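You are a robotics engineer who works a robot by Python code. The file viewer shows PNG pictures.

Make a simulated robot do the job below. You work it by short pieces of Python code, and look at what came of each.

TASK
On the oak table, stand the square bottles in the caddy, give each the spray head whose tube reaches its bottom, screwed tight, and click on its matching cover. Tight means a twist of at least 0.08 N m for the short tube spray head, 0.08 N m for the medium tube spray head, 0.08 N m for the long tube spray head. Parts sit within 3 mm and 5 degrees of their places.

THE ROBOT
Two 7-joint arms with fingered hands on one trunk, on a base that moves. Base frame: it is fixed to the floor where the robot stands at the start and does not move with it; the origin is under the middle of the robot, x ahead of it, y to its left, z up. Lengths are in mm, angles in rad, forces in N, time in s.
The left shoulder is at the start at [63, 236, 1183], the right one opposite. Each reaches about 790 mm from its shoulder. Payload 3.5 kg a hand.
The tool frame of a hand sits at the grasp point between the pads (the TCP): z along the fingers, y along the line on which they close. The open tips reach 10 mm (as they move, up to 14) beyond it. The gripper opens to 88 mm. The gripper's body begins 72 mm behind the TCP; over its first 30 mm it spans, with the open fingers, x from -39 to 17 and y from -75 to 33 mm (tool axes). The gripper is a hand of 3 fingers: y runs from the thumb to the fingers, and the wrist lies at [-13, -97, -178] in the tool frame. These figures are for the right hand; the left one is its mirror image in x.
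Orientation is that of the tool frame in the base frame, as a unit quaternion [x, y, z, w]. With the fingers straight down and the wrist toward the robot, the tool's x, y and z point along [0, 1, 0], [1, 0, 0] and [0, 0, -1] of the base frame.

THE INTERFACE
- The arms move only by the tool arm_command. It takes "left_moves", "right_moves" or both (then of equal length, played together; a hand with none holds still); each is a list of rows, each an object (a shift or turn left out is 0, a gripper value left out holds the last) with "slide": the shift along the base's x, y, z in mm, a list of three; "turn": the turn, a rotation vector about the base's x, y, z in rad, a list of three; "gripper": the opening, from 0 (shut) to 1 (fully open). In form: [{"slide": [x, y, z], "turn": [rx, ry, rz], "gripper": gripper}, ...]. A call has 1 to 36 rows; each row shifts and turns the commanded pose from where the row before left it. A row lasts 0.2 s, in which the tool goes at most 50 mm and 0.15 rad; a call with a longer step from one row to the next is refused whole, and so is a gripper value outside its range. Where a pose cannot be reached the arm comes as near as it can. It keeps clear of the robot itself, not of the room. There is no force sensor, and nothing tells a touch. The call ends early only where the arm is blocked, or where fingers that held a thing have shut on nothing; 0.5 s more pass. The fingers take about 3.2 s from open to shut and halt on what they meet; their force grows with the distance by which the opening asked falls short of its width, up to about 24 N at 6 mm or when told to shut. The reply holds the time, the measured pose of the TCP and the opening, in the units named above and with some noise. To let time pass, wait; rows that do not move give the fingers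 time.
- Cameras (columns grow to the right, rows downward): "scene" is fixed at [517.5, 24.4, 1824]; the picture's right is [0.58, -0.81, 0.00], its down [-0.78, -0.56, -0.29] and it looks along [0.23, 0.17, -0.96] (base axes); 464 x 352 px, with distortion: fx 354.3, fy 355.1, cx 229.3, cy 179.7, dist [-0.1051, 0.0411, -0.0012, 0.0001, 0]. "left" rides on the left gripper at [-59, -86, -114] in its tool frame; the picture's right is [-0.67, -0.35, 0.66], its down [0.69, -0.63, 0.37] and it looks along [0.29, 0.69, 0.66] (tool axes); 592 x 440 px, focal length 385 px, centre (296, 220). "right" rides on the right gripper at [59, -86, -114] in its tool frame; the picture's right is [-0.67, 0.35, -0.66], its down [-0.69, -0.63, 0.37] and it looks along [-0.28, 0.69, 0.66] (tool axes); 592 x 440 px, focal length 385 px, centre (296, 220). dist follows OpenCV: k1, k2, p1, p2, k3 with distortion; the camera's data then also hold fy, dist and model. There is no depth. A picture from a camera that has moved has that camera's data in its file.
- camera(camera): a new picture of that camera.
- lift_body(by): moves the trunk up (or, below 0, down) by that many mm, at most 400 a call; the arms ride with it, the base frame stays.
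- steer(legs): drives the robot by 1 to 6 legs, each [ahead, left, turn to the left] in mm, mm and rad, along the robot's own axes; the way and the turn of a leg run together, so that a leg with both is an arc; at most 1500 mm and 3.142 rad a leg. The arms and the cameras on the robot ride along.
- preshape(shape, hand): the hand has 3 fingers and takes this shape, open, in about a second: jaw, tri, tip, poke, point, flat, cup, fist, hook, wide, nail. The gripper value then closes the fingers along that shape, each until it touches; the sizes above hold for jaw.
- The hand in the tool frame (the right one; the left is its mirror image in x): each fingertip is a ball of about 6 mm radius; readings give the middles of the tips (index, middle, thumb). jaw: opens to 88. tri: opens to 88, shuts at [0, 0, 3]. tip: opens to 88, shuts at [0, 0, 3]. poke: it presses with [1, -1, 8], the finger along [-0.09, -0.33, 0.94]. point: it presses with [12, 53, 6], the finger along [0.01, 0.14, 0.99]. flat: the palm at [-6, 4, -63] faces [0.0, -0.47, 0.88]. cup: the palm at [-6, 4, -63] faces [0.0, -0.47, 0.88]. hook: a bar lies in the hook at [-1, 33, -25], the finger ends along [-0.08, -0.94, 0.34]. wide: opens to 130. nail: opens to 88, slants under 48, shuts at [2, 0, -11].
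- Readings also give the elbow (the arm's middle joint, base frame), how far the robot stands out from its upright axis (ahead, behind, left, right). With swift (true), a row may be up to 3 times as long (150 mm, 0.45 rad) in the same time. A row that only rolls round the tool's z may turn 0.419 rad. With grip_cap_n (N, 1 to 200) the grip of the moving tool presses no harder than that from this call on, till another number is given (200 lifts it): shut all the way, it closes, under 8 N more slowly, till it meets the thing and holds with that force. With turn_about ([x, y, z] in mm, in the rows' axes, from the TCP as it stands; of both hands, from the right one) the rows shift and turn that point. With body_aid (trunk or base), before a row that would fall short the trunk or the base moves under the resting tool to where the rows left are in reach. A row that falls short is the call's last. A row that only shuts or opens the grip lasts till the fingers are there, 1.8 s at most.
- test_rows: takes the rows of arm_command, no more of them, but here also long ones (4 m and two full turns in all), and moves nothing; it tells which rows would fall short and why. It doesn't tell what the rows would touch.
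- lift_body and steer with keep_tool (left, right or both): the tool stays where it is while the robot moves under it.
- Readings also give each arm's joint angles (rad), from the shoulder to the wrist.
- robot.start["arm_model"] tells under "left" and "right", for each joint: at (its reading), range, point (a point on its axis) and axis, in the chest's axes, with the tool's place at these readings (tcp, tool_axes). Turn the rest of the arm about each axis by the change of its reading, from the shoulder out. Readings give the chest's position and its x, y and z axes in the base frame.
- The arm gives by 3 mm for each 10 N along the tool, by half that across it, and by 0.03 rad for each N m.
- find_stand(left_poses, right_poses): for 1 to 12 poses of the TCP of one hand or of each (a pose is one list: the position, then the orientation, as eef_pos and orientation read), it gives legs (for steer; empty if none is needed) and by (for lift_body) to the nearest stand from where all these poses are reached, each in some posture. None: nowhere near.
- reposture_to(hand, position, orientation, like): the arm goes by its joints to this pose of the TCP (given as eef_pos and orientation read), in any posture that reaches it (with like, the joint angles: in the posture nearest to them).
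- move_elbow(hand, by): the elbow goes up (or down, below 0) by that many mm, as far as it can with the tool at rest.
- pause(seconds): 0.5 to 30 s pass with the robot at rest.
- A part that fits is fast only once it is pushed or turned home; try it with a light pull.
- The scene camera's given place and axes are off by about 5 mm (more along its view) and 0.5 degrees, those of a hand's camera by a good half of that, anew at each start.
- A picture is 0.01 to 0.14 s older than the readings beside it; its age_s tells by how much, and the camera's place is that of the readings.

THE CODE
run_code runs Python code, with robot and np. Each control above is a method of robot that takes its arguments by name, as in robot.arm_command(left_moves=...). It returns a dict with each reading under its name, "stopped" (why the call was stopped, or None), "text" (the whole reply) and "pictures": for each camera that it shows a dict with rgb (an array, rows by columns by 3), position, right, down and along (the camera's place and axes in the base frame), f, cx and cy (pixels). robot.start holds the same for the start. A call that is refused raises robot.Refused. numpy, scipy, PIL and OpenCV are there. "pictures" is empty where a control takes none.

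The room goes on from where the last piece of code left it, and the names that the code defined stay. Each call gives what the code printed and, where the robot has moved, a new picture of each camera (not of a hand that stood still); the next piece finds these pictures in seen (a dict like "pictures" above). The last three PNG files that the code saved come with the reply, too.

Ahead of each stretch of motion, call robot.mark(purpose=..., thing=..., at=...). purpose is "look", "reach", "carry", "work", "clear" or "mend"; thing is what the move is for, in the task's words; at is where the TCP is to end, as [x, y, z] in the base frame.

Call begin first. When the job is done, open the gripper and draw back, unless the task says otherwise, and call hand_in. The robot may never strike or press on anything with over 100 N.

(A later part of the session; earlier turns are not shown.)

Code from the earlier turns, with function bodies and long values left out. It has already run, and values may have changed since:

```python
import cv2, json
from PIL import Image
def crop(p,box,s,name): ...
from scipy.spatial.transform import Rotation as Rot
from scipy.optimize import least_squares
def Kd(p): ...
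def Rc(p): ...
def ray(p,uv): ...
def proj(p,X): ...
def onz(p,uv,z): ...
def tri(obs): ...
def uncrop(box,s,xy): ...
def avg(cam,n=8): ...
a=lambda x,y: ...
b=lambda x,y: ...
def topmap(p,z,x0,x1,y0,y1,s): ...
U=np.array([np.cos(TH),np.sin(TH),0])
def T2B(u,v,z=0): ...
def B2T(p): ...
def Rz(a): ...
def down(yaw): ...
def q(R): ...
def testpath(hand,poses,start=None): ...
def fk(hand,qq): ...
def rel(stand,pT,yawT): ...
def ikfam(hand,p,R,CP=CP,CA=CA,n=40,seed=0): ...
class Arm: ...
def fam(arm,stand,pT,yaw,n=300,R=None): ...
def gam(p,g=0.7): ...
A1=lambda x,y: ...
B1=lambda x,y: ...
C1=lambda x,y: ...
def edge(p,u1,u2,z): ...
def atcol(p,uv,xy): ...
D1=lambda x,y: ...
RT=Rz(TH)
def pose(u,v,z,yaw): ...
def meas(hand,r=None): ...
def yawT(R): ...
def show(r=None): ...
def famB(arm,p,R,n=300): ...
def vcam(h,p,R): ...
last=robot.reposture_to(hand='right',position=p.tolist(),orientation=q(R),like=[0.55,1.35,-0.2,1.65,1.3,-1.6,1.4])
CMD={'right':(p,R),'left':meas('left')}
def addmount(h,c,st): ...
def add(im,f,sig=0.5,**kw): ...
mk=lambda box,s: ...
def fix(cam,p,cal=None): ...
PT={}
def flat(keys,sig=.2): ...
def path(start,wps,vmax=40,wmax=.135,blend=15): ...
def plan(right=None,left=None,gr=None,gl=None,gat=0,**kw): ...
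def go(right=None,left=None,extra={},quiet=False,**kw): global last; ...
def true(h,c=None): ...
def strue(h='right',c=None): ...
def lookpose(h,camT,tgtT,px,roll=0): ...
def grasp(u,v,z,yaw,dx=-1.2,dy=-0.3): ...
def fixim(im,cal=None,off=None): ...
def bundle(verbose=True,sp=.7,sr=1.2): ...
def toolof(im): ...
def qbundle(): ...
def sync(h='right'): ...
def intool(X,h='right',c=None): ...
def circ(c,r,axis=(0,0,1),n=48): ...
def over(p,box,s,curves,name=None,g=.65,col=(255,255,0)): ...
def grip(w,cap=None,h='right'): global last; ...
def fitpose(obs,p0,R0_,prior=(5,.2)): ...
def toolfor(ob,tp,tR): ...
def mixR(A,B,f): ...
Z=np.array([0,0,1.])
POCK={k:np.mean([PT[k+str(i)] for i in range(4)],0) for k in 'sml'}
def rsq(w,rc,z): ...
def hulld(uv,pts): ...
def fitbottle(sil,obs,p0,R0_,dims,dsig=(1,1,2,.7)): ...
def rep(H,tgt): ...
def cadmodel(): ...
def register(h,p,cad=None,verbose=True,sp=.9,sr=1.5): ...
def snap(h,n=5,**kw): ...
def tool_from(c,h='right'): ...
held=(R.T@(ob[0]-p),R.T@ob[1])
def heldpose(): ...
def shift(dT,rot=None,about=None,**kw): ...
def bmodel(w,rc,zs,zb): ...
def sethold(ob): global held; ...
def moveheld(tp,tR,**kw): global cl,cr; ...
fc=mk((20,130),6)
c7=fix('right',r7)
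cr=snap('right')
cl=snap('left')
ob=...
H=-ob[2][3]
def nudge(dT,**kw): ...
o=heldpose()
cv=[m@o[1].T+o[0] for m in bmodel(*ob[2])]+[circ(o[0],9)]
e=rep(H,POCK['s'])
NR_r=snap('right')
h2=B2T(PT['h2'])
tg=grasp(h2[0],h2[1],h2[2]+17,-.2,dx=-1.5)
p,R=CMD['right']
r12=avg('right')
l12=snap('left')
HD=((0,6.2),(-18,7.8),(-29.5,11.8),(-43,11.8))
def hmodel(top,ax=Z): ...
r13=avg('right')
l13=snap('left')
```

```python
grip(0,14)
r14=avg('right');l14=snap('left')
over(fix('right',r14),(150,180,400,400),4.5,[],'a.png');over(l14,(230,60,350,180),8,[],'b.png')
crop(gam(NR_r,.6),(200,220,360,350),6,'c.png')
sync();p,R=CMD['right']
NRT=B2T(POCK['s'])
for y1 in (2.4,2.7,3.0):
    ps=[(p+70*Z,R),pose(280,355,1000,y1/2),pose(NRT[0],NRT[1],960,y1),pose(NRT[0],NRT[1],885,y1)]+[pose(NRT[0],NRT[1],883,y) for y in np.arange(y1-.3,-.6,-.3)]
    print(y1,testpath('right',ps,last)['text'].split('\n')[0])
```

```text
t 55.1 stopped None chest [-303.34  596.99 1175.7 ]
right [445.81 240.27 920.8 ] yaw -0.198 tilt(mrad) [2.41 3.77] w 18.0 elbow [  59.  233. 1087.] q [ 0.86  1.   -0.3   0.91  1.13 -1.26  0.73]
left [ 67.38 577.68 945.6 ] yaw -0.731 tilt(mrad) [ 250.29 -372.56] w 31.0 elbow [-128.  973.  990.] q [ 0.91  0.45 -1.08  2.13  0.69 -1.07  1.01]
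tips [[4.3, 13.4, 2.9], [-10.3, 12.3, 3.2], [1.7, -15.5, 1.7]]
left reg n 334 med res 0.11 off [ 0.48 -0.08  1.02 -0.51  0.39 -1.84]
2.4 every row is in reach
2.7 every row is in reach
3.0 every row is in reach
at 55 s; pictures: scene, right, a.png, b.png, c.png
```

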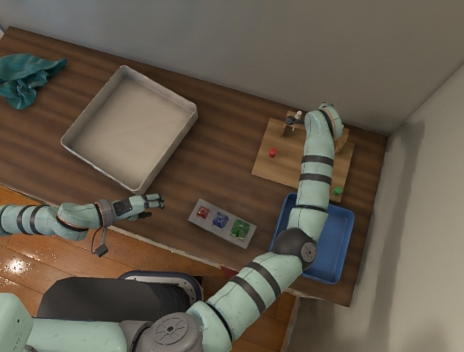

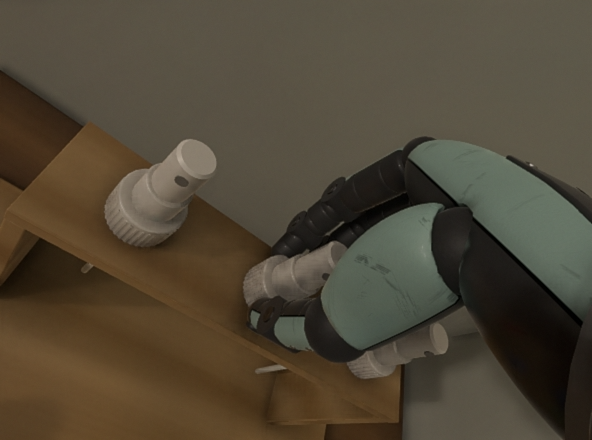

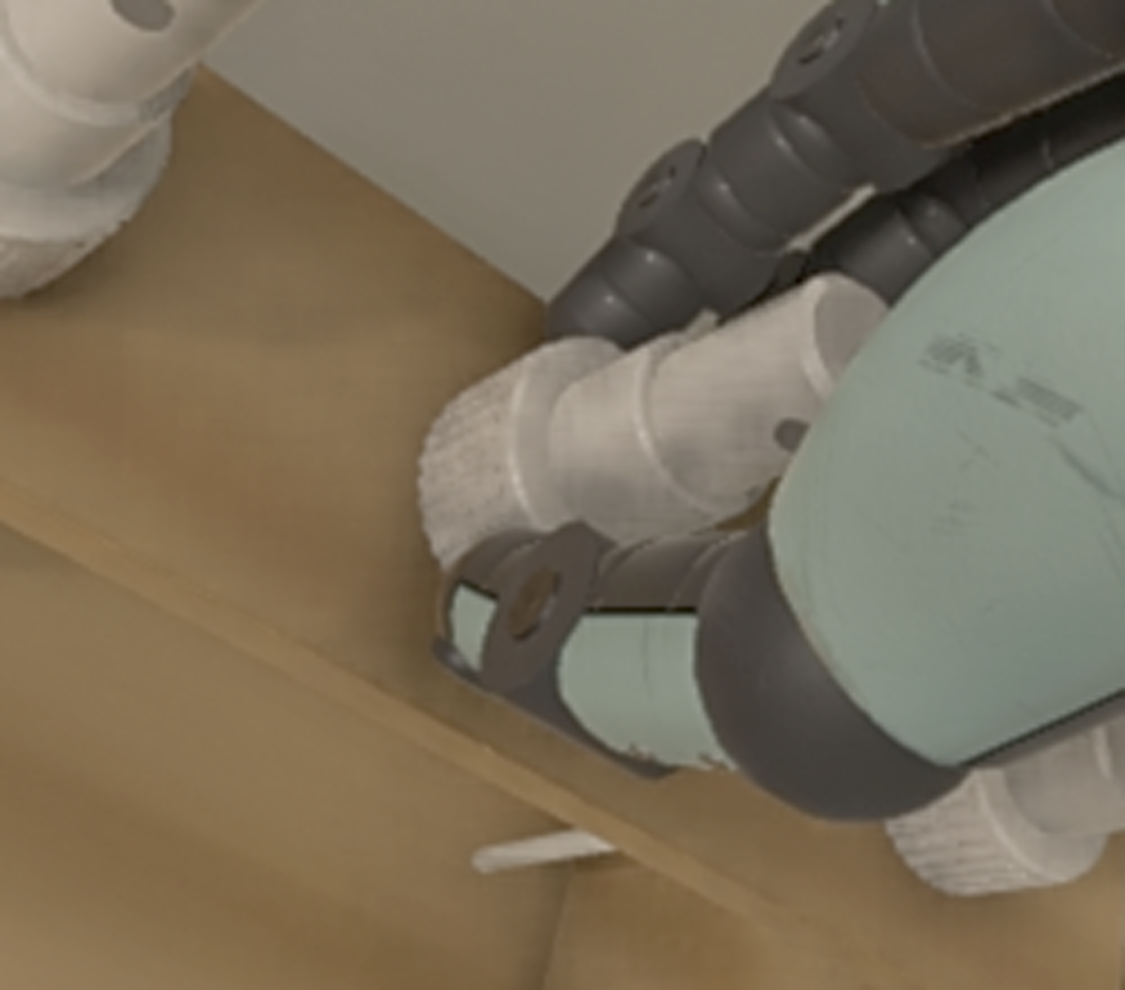

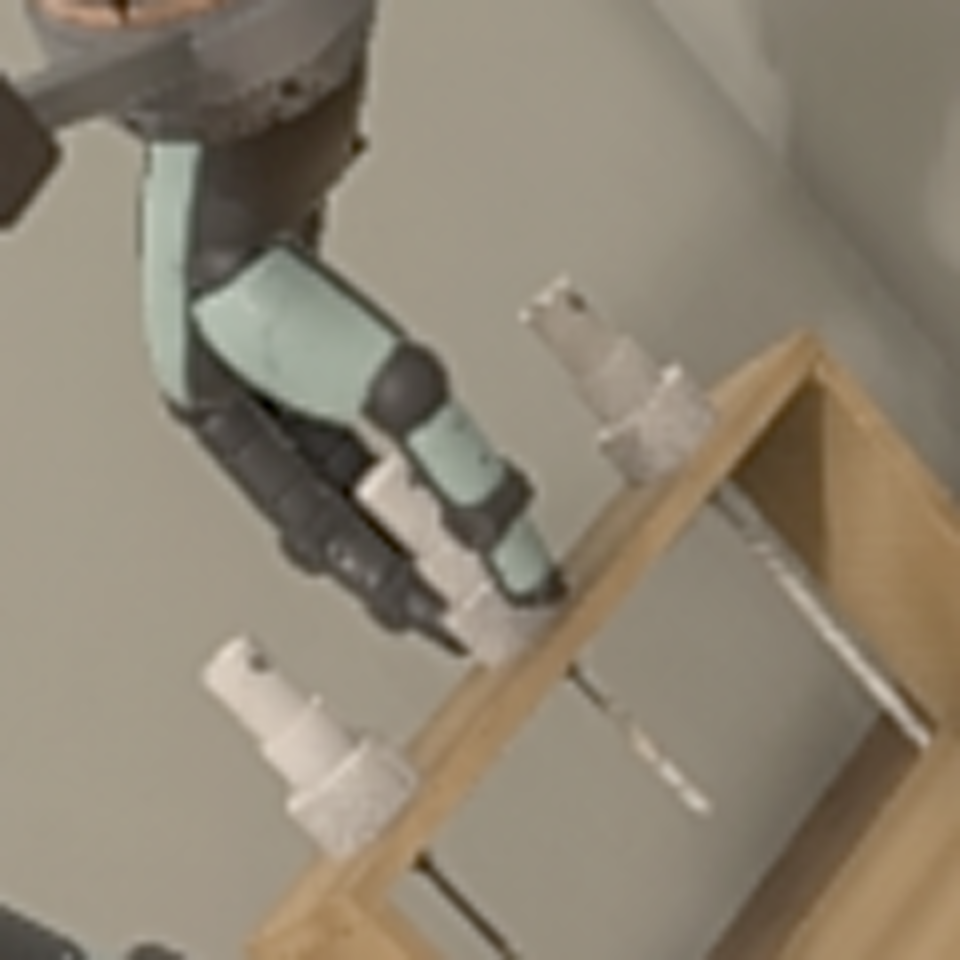

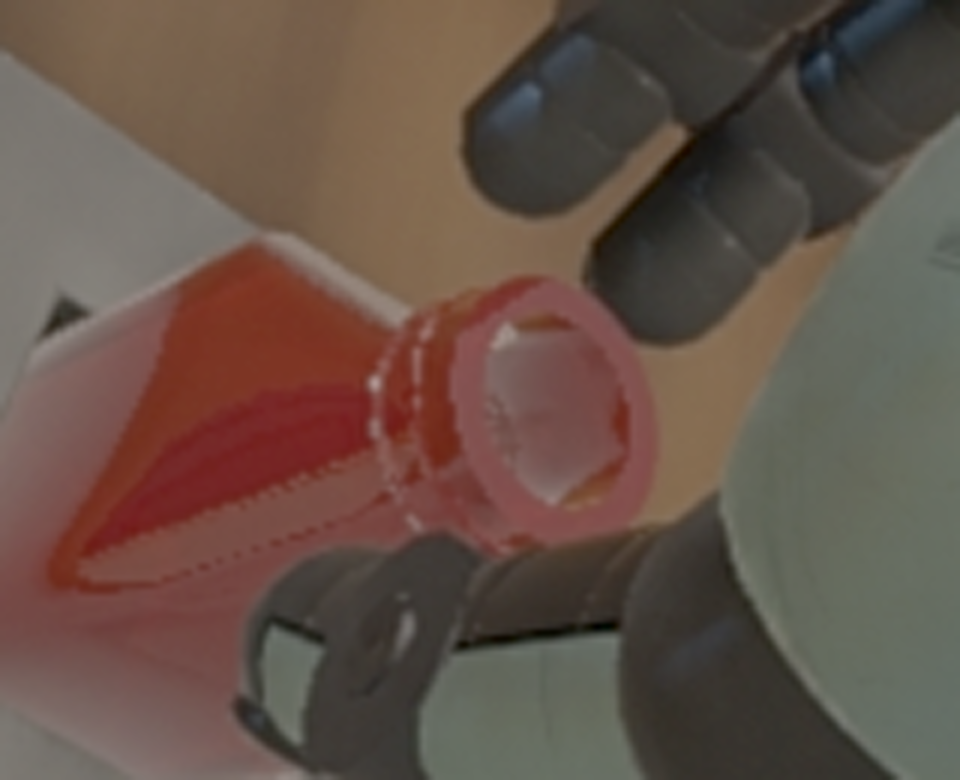

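```python
fl=mk((360,50),4.5)
NR,res=tri([(NR_r,mk((200,220),6)(555,410)),(l12,fl(214,783))]);print('red neck',B2T(NR),res)
NBl=onz(l12,fl(326,466),896.5);NG=onz(l12,fl(441,156),912.3);print(B2T(NBl),B2T(NG))
p,R=meas('right');CMD['right']=(p,R)
n=B2T(NR);tg=grasp(n[0],n[1],n[2]+64.5+9,2.9,dx=-1,dy=-.5)
robot.mark(purpose='carry',thing='short tube spray head',at=(tg[0]-68*Z).tolist())
go(right=[(p+62*Z,R)],vmax=16,quiet=True)
crop(gam(avg('left',2)),(200,30,350,180),5,'c.png')
p,R=CMD['right']
go(right=[(p+14*Z-40*U,mixR(R,tg[1],.03)),(T2B(190,455,995),Rz(2.45)@R),(tg[0]+12*Z,tg[1]),tg],blend=12)
cr=snap('right');cl=snap('left')
crop(gam(cr,.6),(130,200,370,400),5,'a.png');crop(gam(cl,.7),(260,80,460,270),6,'b.png')
```

```text
red neck [116.8  471.67 880.79] [0.2, 0.2]
[108.52 417.43 896.5 ] [ 99.53 357.51 912.3 ]
t 62.6 stopped None chest [-303.69  596.89 1176.4 ]
right [115.39 473.69 955.9 ] yaw 2.901 tilt(mrad) [-7.44  4.97] w 15.7 elbow [  56.  218. 1098.] q [ 0.9   1.09 -0.69  1.82  2.83 -2.31 -0.82]
left [ 67.28 577.71 945.6 ] yaw -0.731 tilt(mrad) [ 250.29 -372.56] w 31.0 elbow [-128.  973.  990.] q [ 0.91  0.45 -1.08  2.13  0.69 -1.07  1.01]
tips [[4.3, 13.4, 2.9], [-8.9, 12.3, 4.3], [0.5, -16.3, 1.8]]
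right reg n 260 med res 0.20 off [ 1.26  0.7  -1.2  -0.36  0.19 -2.7 ]
left reg n 331 med res 0.11 off [ 0.66 -0.11  1.45 -0.33  0.49 -1.83]
at 63 s; pictures: scene, right, c.png, a.png, b.png
```

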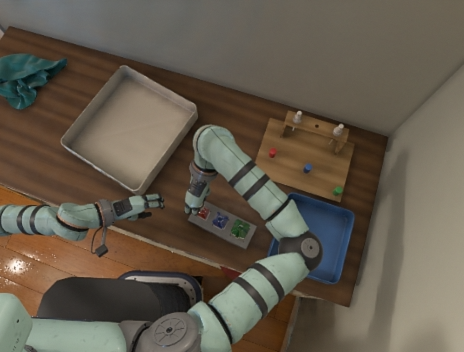

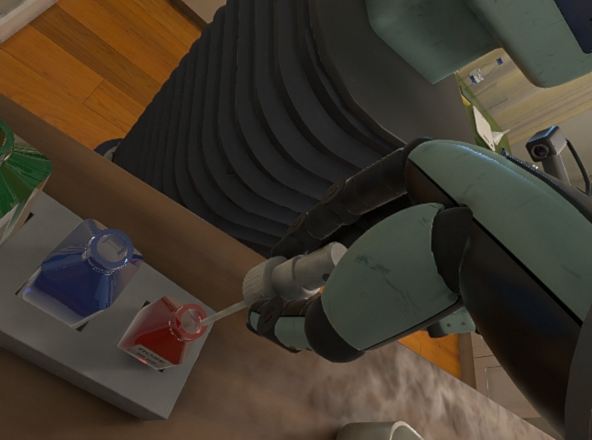

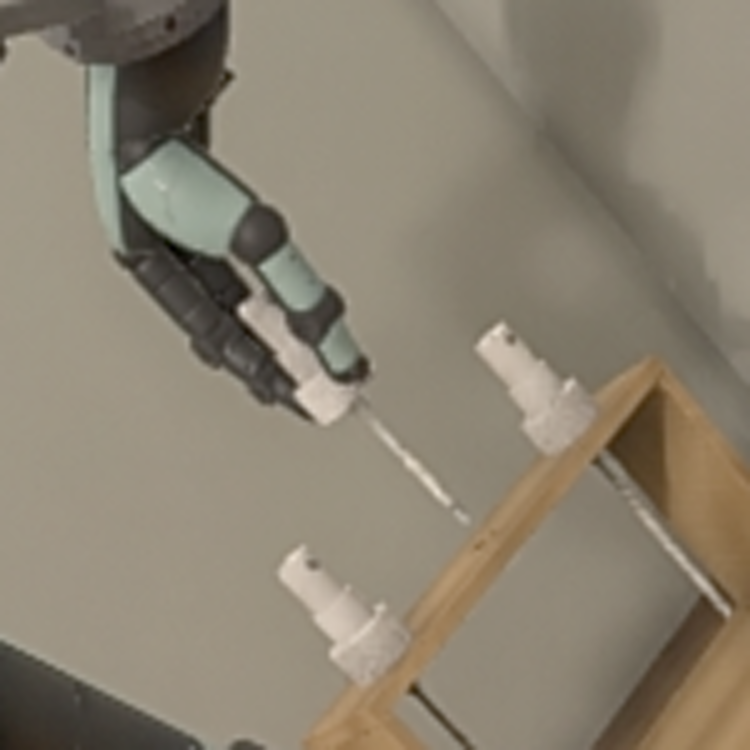

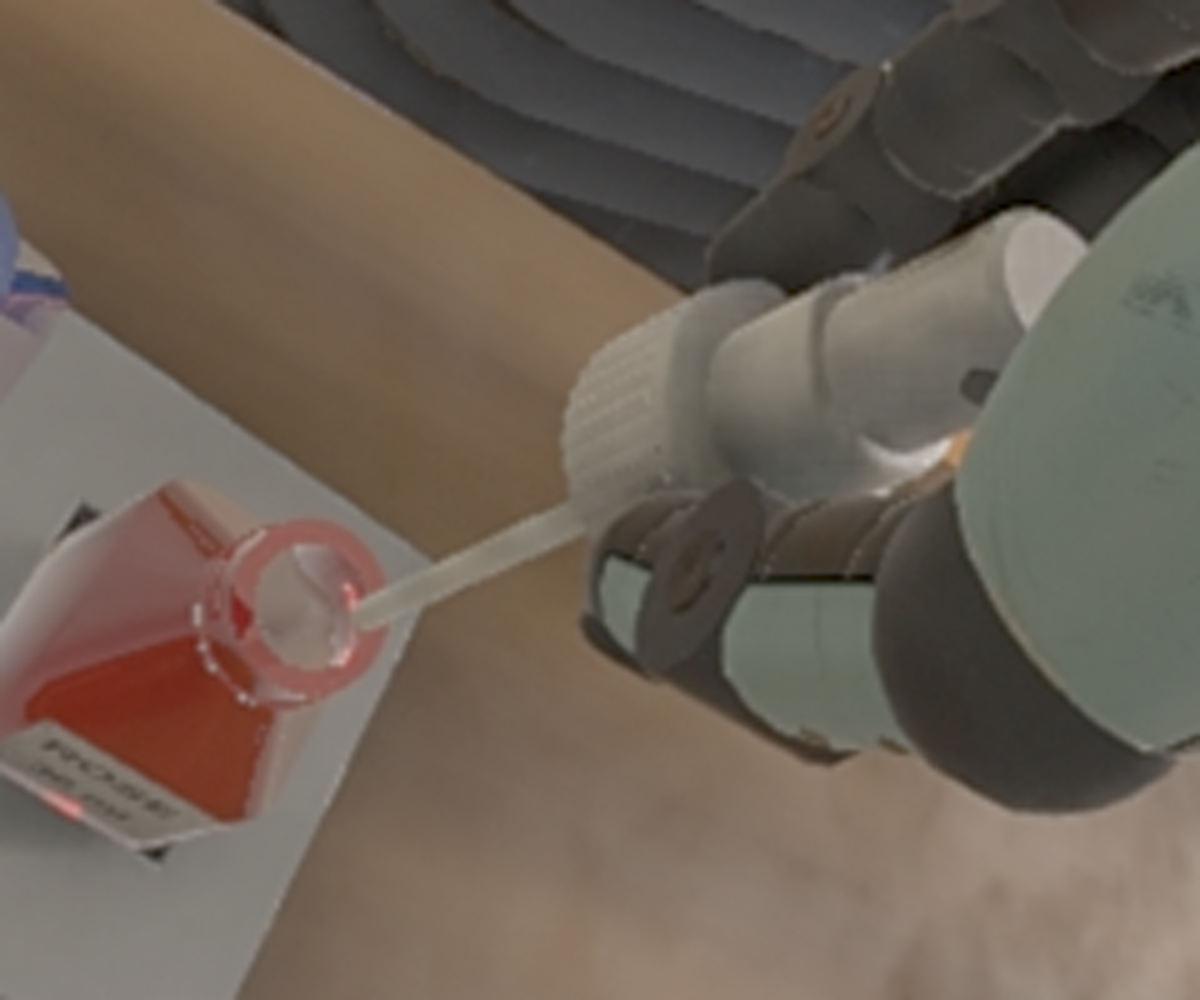

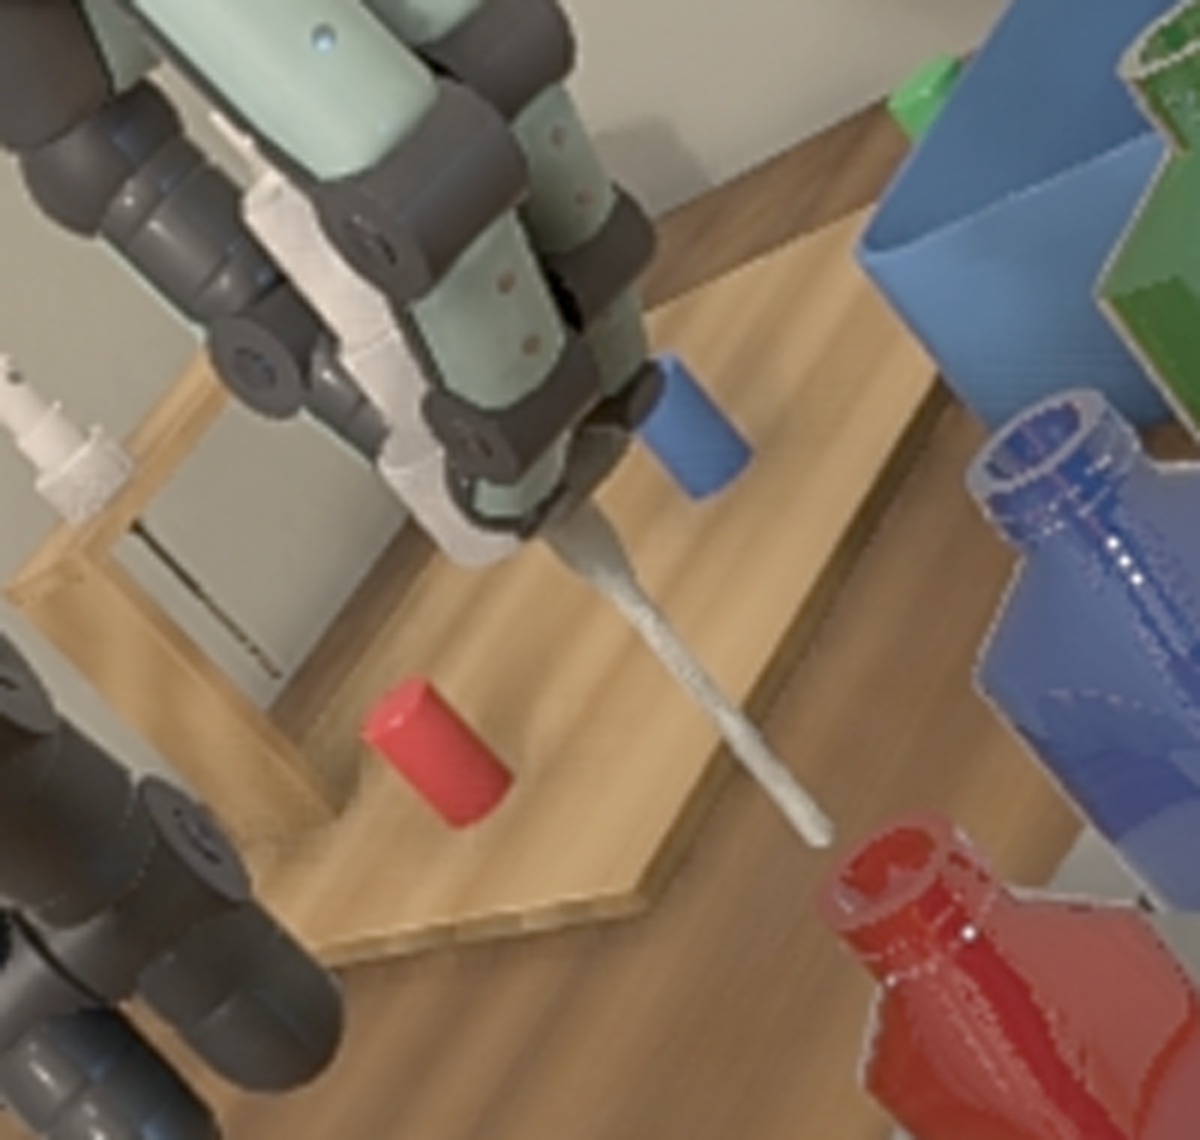

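```python
fa=mk((130,200),5);fb=mk((260,80),6)
PARTS={'btn':[(0,5.6),(-.9,6.4),(-18,6.4)],'mid':[(-18,7.6),(-29.5,7.8)],'col':[(-29.5,11.5),(-30.2,11.9),(-43,11.9)]}
def axis_of(x): v=RT@np.array([x[0],x[1],1.]); return v/np.linalg.norm(v)
def fithead(sil,line,tips,tops,p0,L0,Ls=1.,parts=None):
    parts=parts or PARTS
    def f(x):
        top=p0+x[:3];ax=axis_of(x[3:5]);r=[]
        for c,k,pts in sil: r.append(hulld(proj(c,np.vstack([circ(top+ax*z,rr,ax) for z,rr in parts[k]])),pts))
        for c,pts in line:
            A,B=proj(c,[top-40*ax,top-L0*ax]);t=(B-A)/np.linalg.norm(B-A); r.append((np.array(pts)-A)@[-t[1],t[0]])
        for c,uv in tips: r.append(proj(c,top-(L0+x[5])*ax)[0]-uv)
        for c,uv in tops: r.append(proj(c,top)[0]-uv)
        return np.r_[np.concatenate(r)/.4,x[:3]/20,x[3:5]/.3,x[5]/Ls]
    s=least_squares(f,np.zeros(6),x_scale=[1,1,1,.01,.01,1]);x=s.x;top=p0+x[:3];ax=axis_of(x[3:5]);sd=np.sqrt(np.diag(np.linalg.inv(s.jac.T@s.jac)))
    print('top',B2T(top),'collar bottom',B2T(top-43*ax),'tip',B2T(top-(L0+x[5])*ax),'tilt',1000*x[3:5],'L',L0+x[5],'sd',sd[:3],1000*sd[3:5],'\nres',(s.fun[:-6]*.4).round(1))
    return top,Rot.align_vectors([ax],[Z])[0].as_matrix(),L0+x[5]
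ob=fithead([(cr,'btn',[fa(*x) for x in [(1030,207),(1075,226),(950,240)]]),(cr,'col',[fa(*x) for x in [(745,279),(650,318),(580,375),(562,440)]]),
 (cl,'btn',[fb(*x) for x in [(246,218),(300,296)]]),(cl,'col',[fb(*x) for x in [(381,470),(420,522),(475,569)]])],
 [(cr,[fa(560,523),fa(460,569)]),(cl,[fb(650,622),fb(730,722),fb(575,530)])],[(cr,fa(366,613)),(cl,fb(822,838))],[],NR+105*Z,95.6)
print('neck',B2T(tri([(cr,fa(305,607)),(cl,fb(886,871))])[0]),B2T(NR))
sethold(ob);print(held[0],held[1][:,2]);L=ob[2]
def hcv(o,L): return hmodel(o[0],o[1][:,2])+[np.array([o[0]-43*o[1][:,2],o[0]-L*o[1][:,2]])]
over(cr,(130,200,370,400),4,hcv(ob,L),'a.png');over(cl,(260,80,460,270),5,hcv(ob,L),'b.png');
```

```text
top [114.9  472.77 985.54] collar bottom [116.73 473.35 942.58] tip [119.03 474.09 889.05] tilt [-42.78 -13.65] L 96.5862556131775 sd [0.27 0.17 0.18] [3.16 3.37] 
res [ 0.3  1.1  0.1 -0.2  0.6  0.6  1.3  0.3  1.3  0.4  0.7  0.4 -0.2  0.1  0.1  0.1  0.4 -0.3  0.3 -0.2 -0.4]
neck [117.44 471.52 879.9 ] [116.8  471.67 880.79]
[  0.31   1.08 -30.98] [ 0.02  0.05 -1.  ]
at 63 s; pictures: a.png, b.png
```

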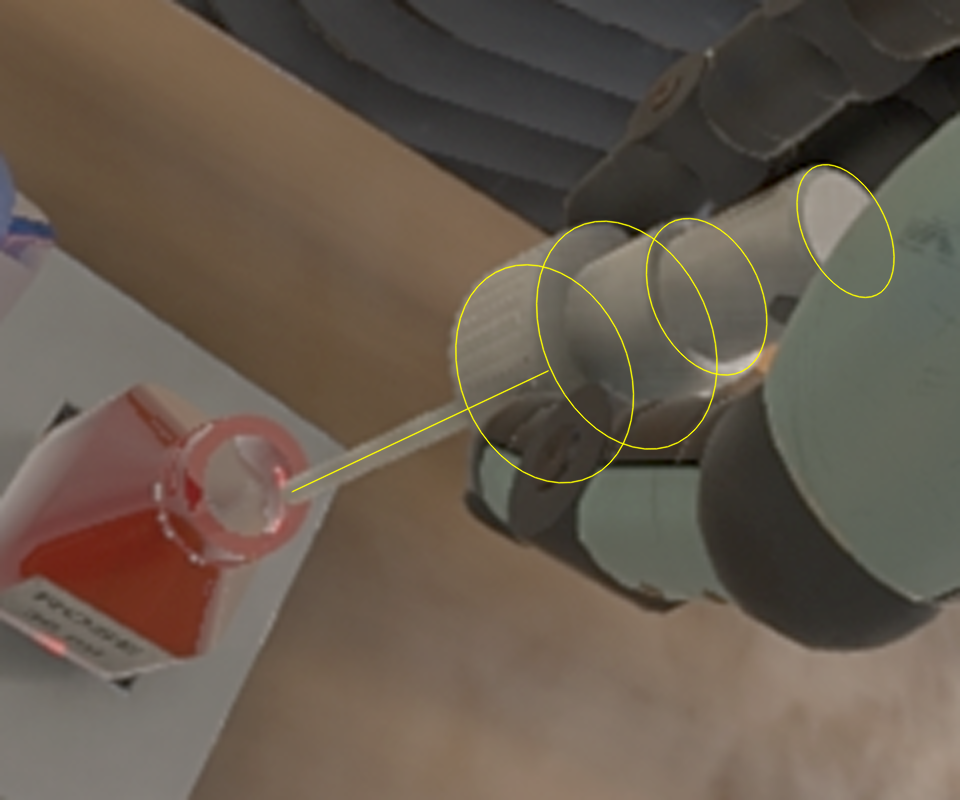

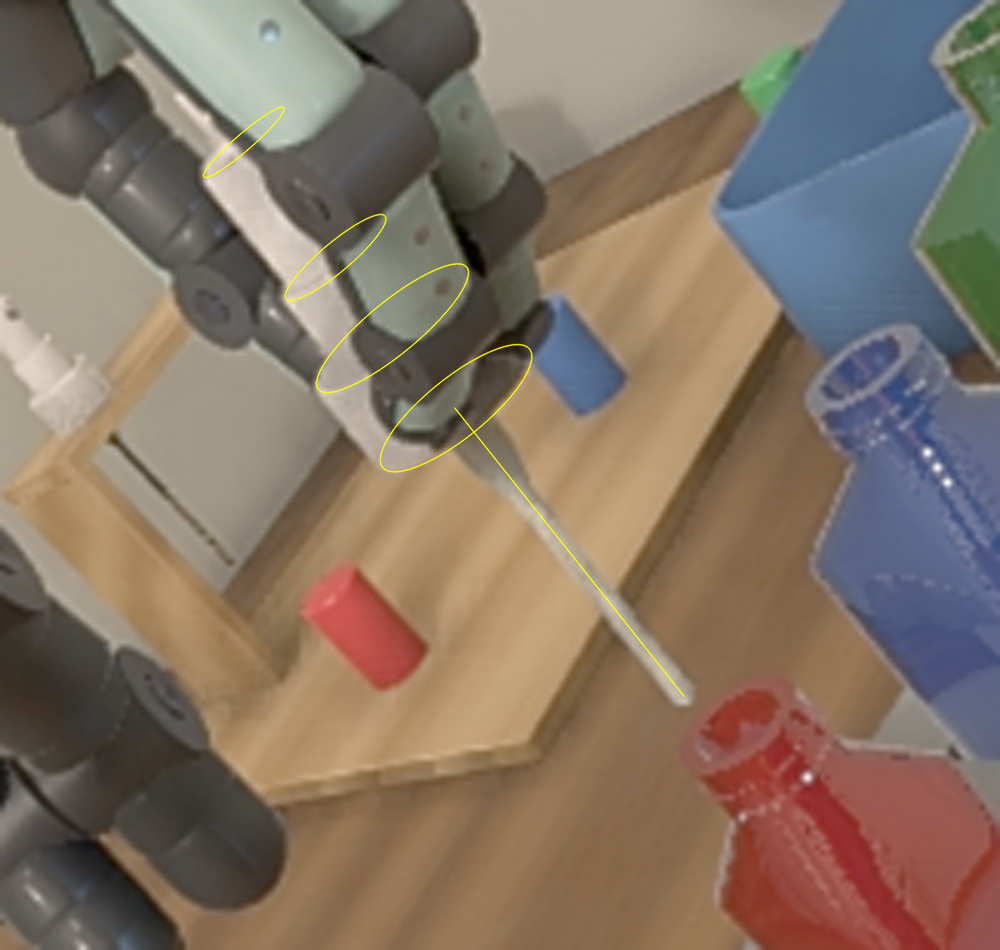

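```python
def upright():
    o=heldpose(); return Rot.align_vectors([Z],[o[1][:,2]])[0].as_matrix()@o[1]
def moveheld2(tps,tR,**kw):
    global cr,cl
    CMD['right']=tool_from(cr); Rn=tR@held[1].T
    go(right=[(tp-Rn@held[0],Rn) for tp in tps],quiet=True,**kw); cr=snap('right');cl=snap('left')
N=T2B(117.0,471.6,880.6)
moveheld2([N+(L+1)*Z,N+(43+3)*Z],upright(),vmax=11,blend=2)
e=rep(43,N);o=heldpose();show()
over(cr,(150,200,370,400),5,hcv(o,L)+[circ(N,9)],'a.png');over(cl,(310,130,460,280),7,hcv(o,L)+[circ(N,9)],'b.png');crop(gam(cl),(310,130,460,280),7,'c.png')
```

```text
right reg n 219 med res 0.20 off [ 0.67  0.47  0.13 -2.63  0.04 -2.68]
left reg n 331 med res 0.13 off [ 0.76 -0.17  1.56 -0.29  0.48 -1.71]
low end off [-0.24 -0.48  2.76] yaw -0.295 up [-1.65 -3.39]
t 64.5 stopped None chest [-303.66  596.98 1176.4 ]
right [116.34 470.27 895.8 ] yaw 2.901 tilt(mrad) [-51.56  -6.39] w 16.6 elbow [  45.  230. 1062.] q [ 0.81  0.99 -0.71  1.73  2.71 -2.31 -0.91]
left [ 67.31 577.8  945.7 ] yaw -0.731 tilt(mrad) [ 250.29 -372.56] w 31.0 elbow [-128.  973.  990.] q [ 0.91  0.45 -1.08  2.13  0.69 -1.07  1.01]
tips [[6.2, 13.7, 2.9], [-8.9, 12.3, 4.3], [-1.5, -16.5, 2.4]]
at 64 s; pictures: scene, right, a.png, b.png, c.png
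```

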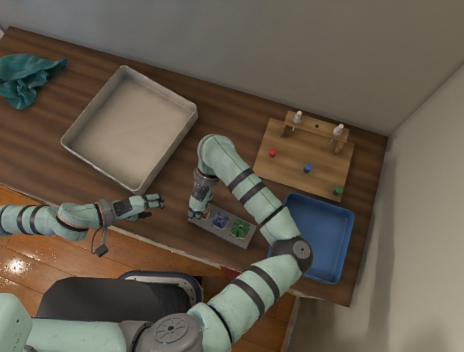

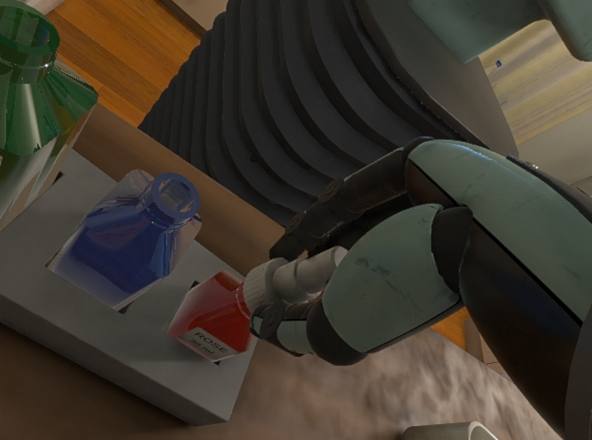

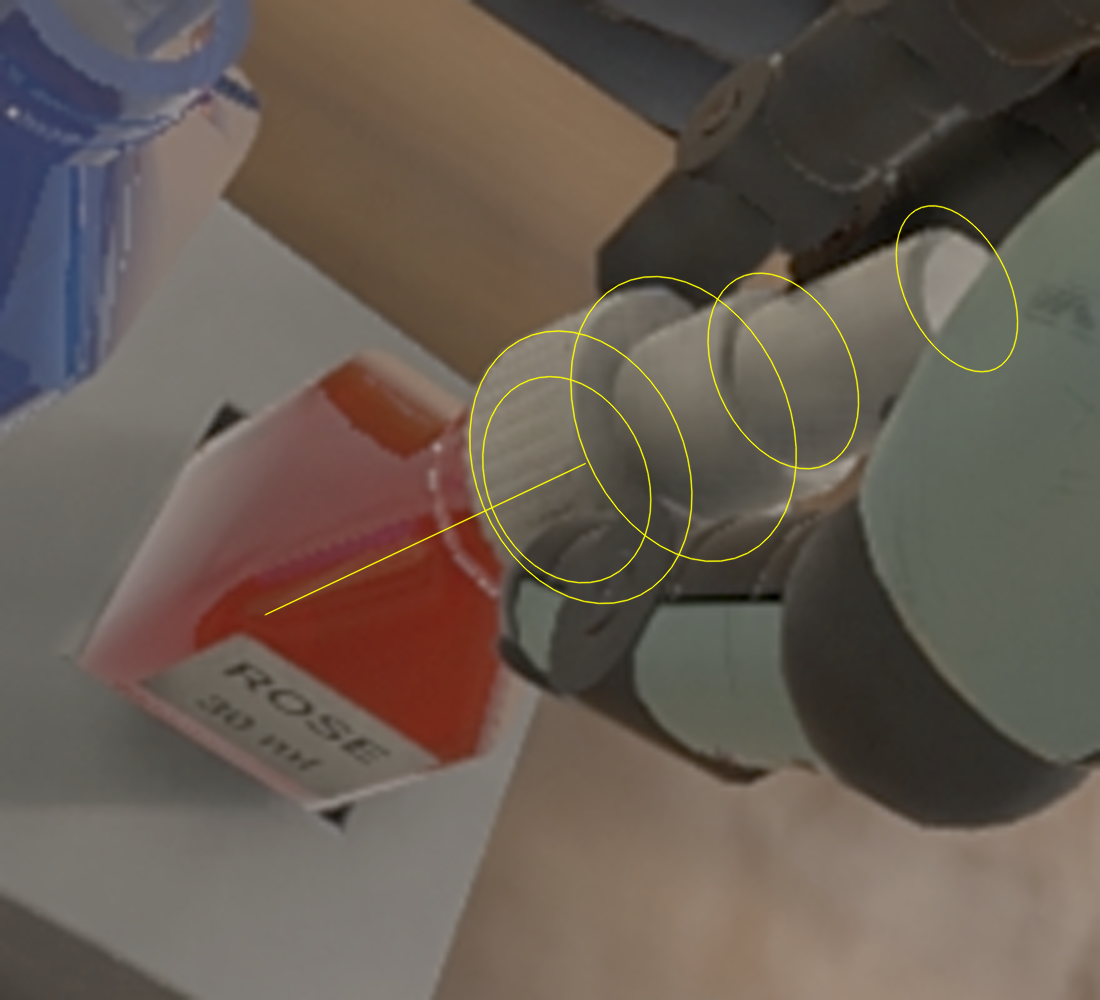

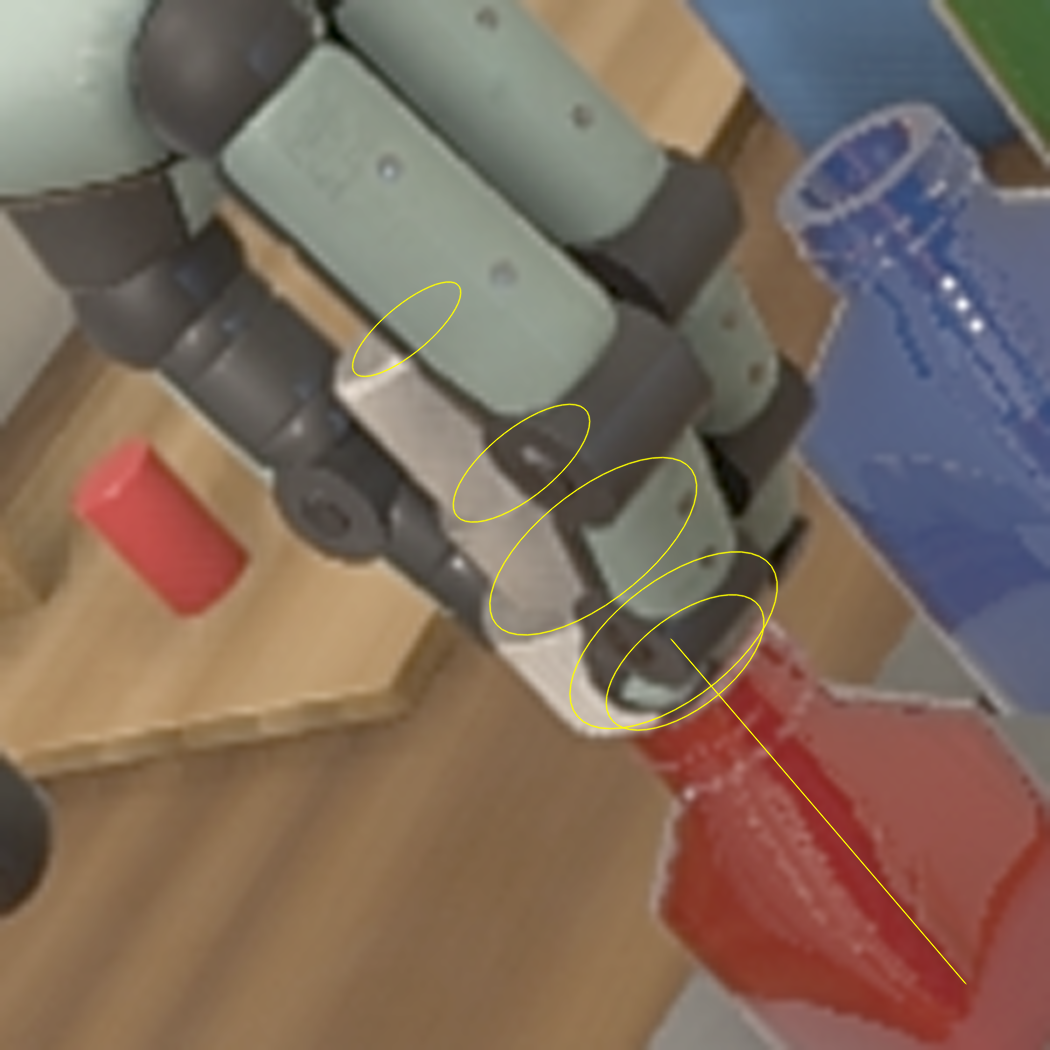

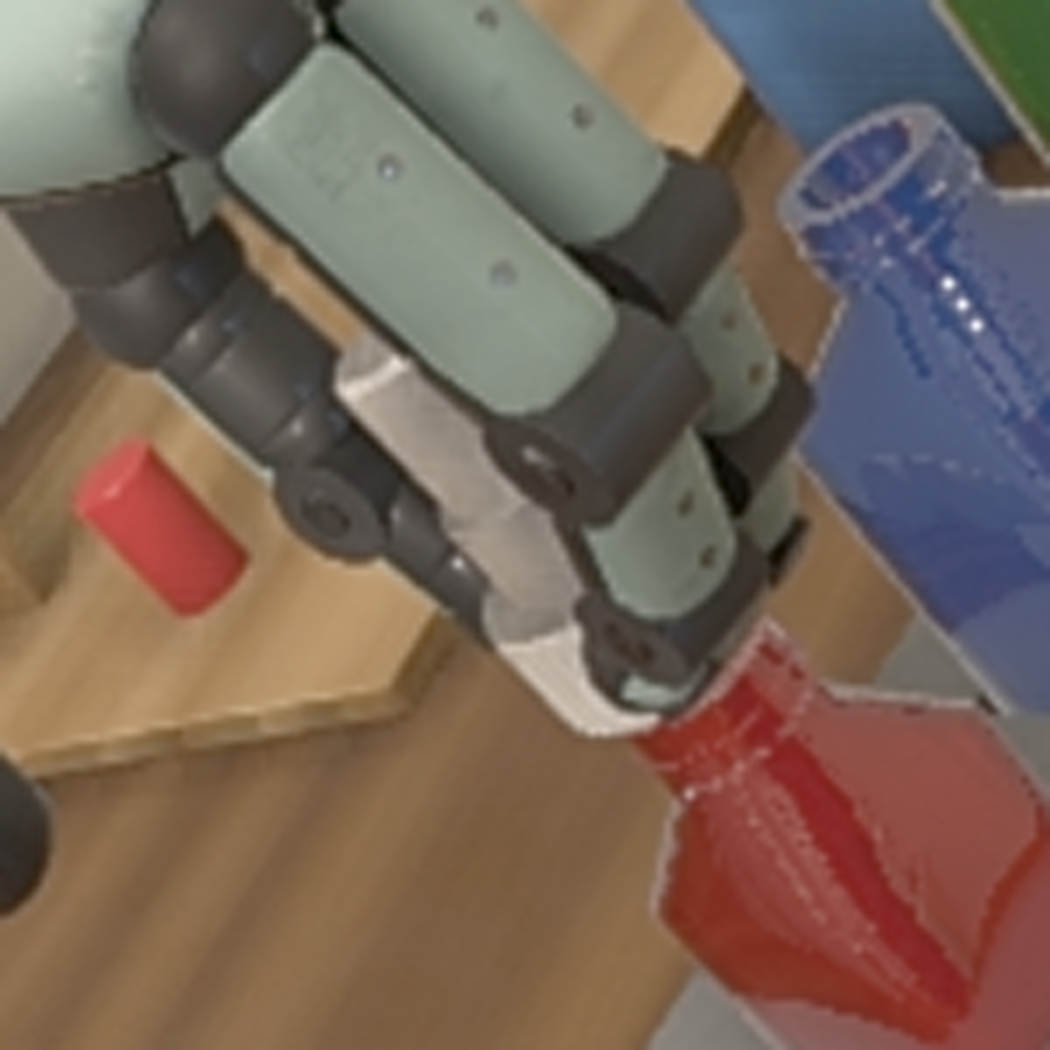

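```python
fa=mk((150,200),5);fb=mk((310,130),7)
PARTS={'btn':[(0,5.7),(-.9,6.5),(-18,6.5)],'mid':[(-18,7.7),(-29.5,7.9)],'col':[(-29.5,11.5),(-30.2,12.1),(-43,12.1)]}
ob=fithead([(cr,'btn',[fa(*x) for x in [(940,227),(985,247),(850,263)]]),(cr,'col',[fa(*x) for x in [(645,287),(570,317),(490,372),(467,440),(483,520)]]),
 (cl,'btn',[fb(*x) for x in [(334,385),(355,338),(400,472)]]),(cl,'col',[fb(*x) for x in [(483,625),(530,689),(595,737),(645,727)]])],[],[],[],o[0],L)
print(B2T(N))
sethold(ob);print(held[0],held[1][:,2])
over(cr,(150,200,370,400),4,hcv(ob,L)+[circ(N,9),circ(N-9*Z,9)],'a.png');over(cl,(310,130,460,280),6,hcv(ob,L)+[circ(N,9),circ(N-9*Z,9)],'b.png');
```

```text
top [117.75 472.83 926.65] collar bottom [117.88 471.09 883.68] tip [118.05 468.92 830.14] tilt [-3.14 40.51] L 96.5862556131775 sd [0.3  0.24 0.12] [8.12 9.51] 
res [ 0.2  0.   0.7  0.1  0.5  0.   0.4  0.   0.7  0.5  1.3 -0.1  0.8  0.6  0.5]
[117.  471.6 880.6]
[ -1.75   0.52 -31.32] [-0.02  0.06 -1.  ]
at 64 s; pictures: a.png, b.png
```

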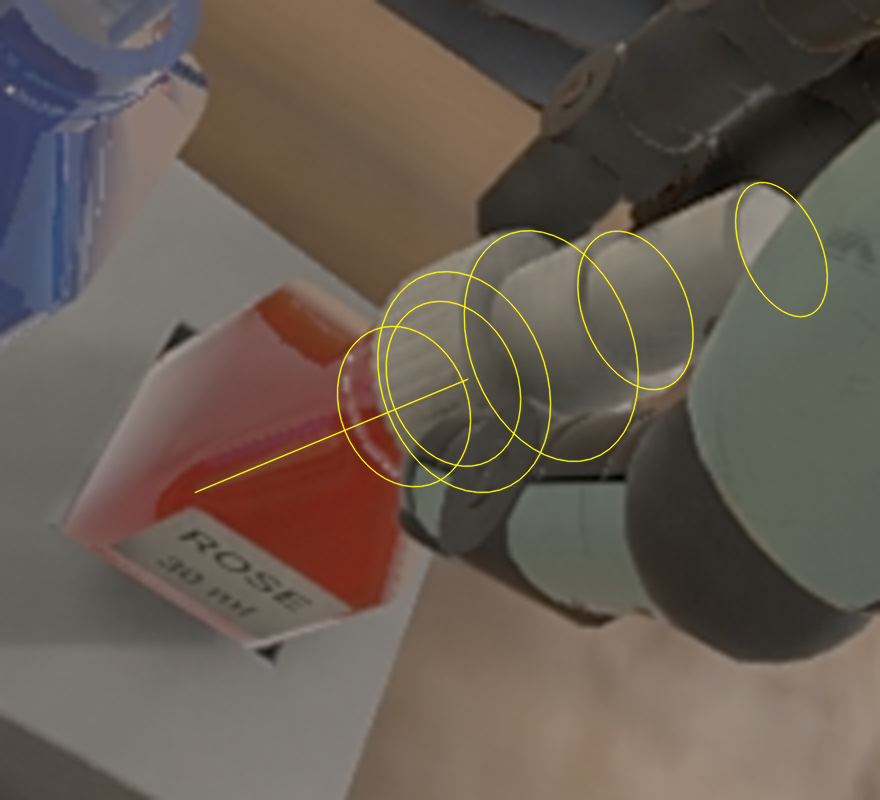

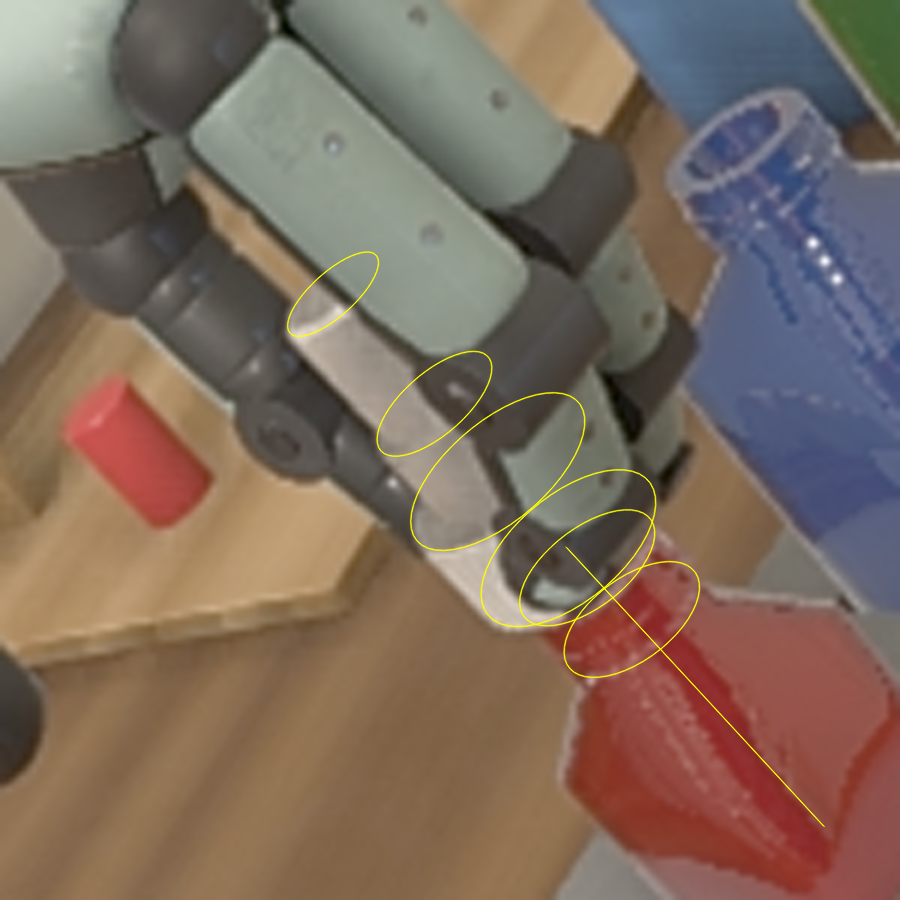

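```python
def warp_to(src,dst,z_or_pt):
    # re-render src as seen from dst, with a plane through a point facing the camera
    P0=np.array(z_or_pt);n=dst['along'];uv=np.array([[0,0],[591,0],[591,439],[0,439]],float);X=[]
    for u_ in uv:
        o_,v_=ray(dst,u_);X.append(o_+v_*((P0-o_)@n)/(v_@n))
    Hm=cv2.getPerspectiveTransform(proj(src,X).astype(np.float32),uv.astype(np.float32)); return cv2.warpPerspective(src['rgb'],Hm,(592,440),flags=cv2.INTER_CUBIC)
def track(A,B,pts,win=21):
    g=lambda x:cv2.cvtColor(x,cv2.COLOR_RGB2BGR)
    p0=np.array(pts,np.float32)[:,None]; p1,st,er=cv2.calcOpticalFlowPyrLK(g(A),g(B),p0,None,winSize=(win,win),maxLevel=1); return (p1-p0)[:,0]
w=warp_to(l12,cl,N)
print(track(w,cl['rgb'],[(450,231),(404,258),(425,228),(476,157),(392,297),(556,128),(404,122)],11))
def side(ims,box,s,name,g=.7):
    x0,y0,x1,y1=box; Image.fromarray(np.hstack([cv2.resize(gam(i,g)[y0:y1,x0:x1],None,fx=s,fy=s,interpolation=cv2.INTER_CUBIC) for i in ims])).save(name)
side([w,cl['rgb'],np.clip(128+2*(cl['rgb'].astype(int)-w),0,255).astype(np.uint8)],(385,200,485,300),5,'a.png')
```

```text
[[  -0.14   -0.5 ]
 [   0.25   -0.17]
 [   0.24   -0.21]
 [   0.05   -0.02]
 [   1.17   -0.42]
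 [-165.33   48.32]
 [   0.33    0.11]]
at 64 s; pictures: a.png
```

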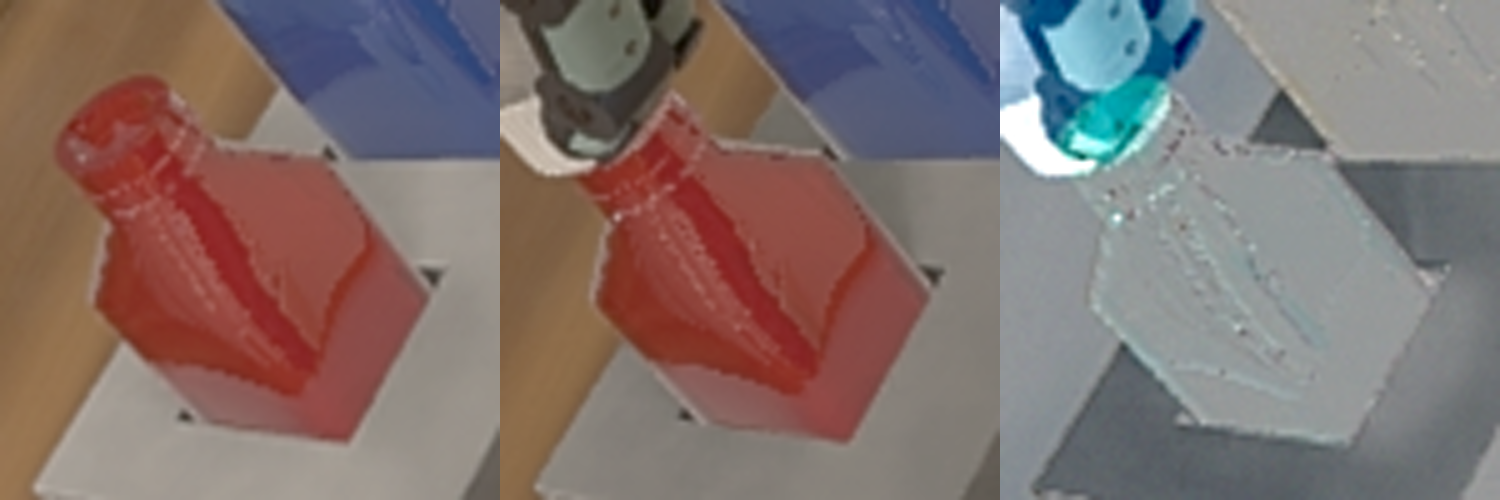

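```python
N=T2B(116.8,471.6,880.7)
crp=cr
moveheld2([N+(43+1.5)*Z,N+(43-6.5)*Z],upright(),vmax=3.5,wmax=.03,blend=0)
e=rep(43,N);o=heldpose();show()
def views(o=None,boxl=(310,130,460,280),sl=7,extra=[]):
    cv=(hcv(o,L)[:4] if o else [])+extra
    over(cr,(150,200,370,400),5,cv,'a.png');over(cl,boxl,sl,cv,'b.png')
views(o)
```

```text
right reg n 195 med res 0.20 off [-0.15  0.43 -0.05 -2.36 -0.24 -1.92]
left reg n 326 med res 0.12 off [ 0.71 -0.12  1.6  -0.27  0.45 -1.58]
low end off [-0.11  0.8  -5.62] yaw -0.295 up [-6.92  4.08]
t 65.9 stopped None chest [-303.59  596.86 1176.4 ]
right [115.65 471.42 887.5 ] yaw 2.903 tilt(mrad) [-47.36  30.52] w 15.4 elbow [  42.  228. 1054.] q [ 0.76  0.98 -0.68  1.73  2.67 -2.29 -0.96]
left [ 67.38 577.68 945.7 ] yaw -0.729 tilt(mrad) [ 250.49 -372.16] w 31.0 elbow [-128.  973.  990.] q [ 0.91  0.45 -1.08  2.13  0.69 -1.07  1.01]
tips [[6.2, 13.7, 2.9], [-9.3, 11.0, 2.3], [0.2, -17.1, 3.6]]
at 66 s; pictures: scene, right, a.png, b.png
```

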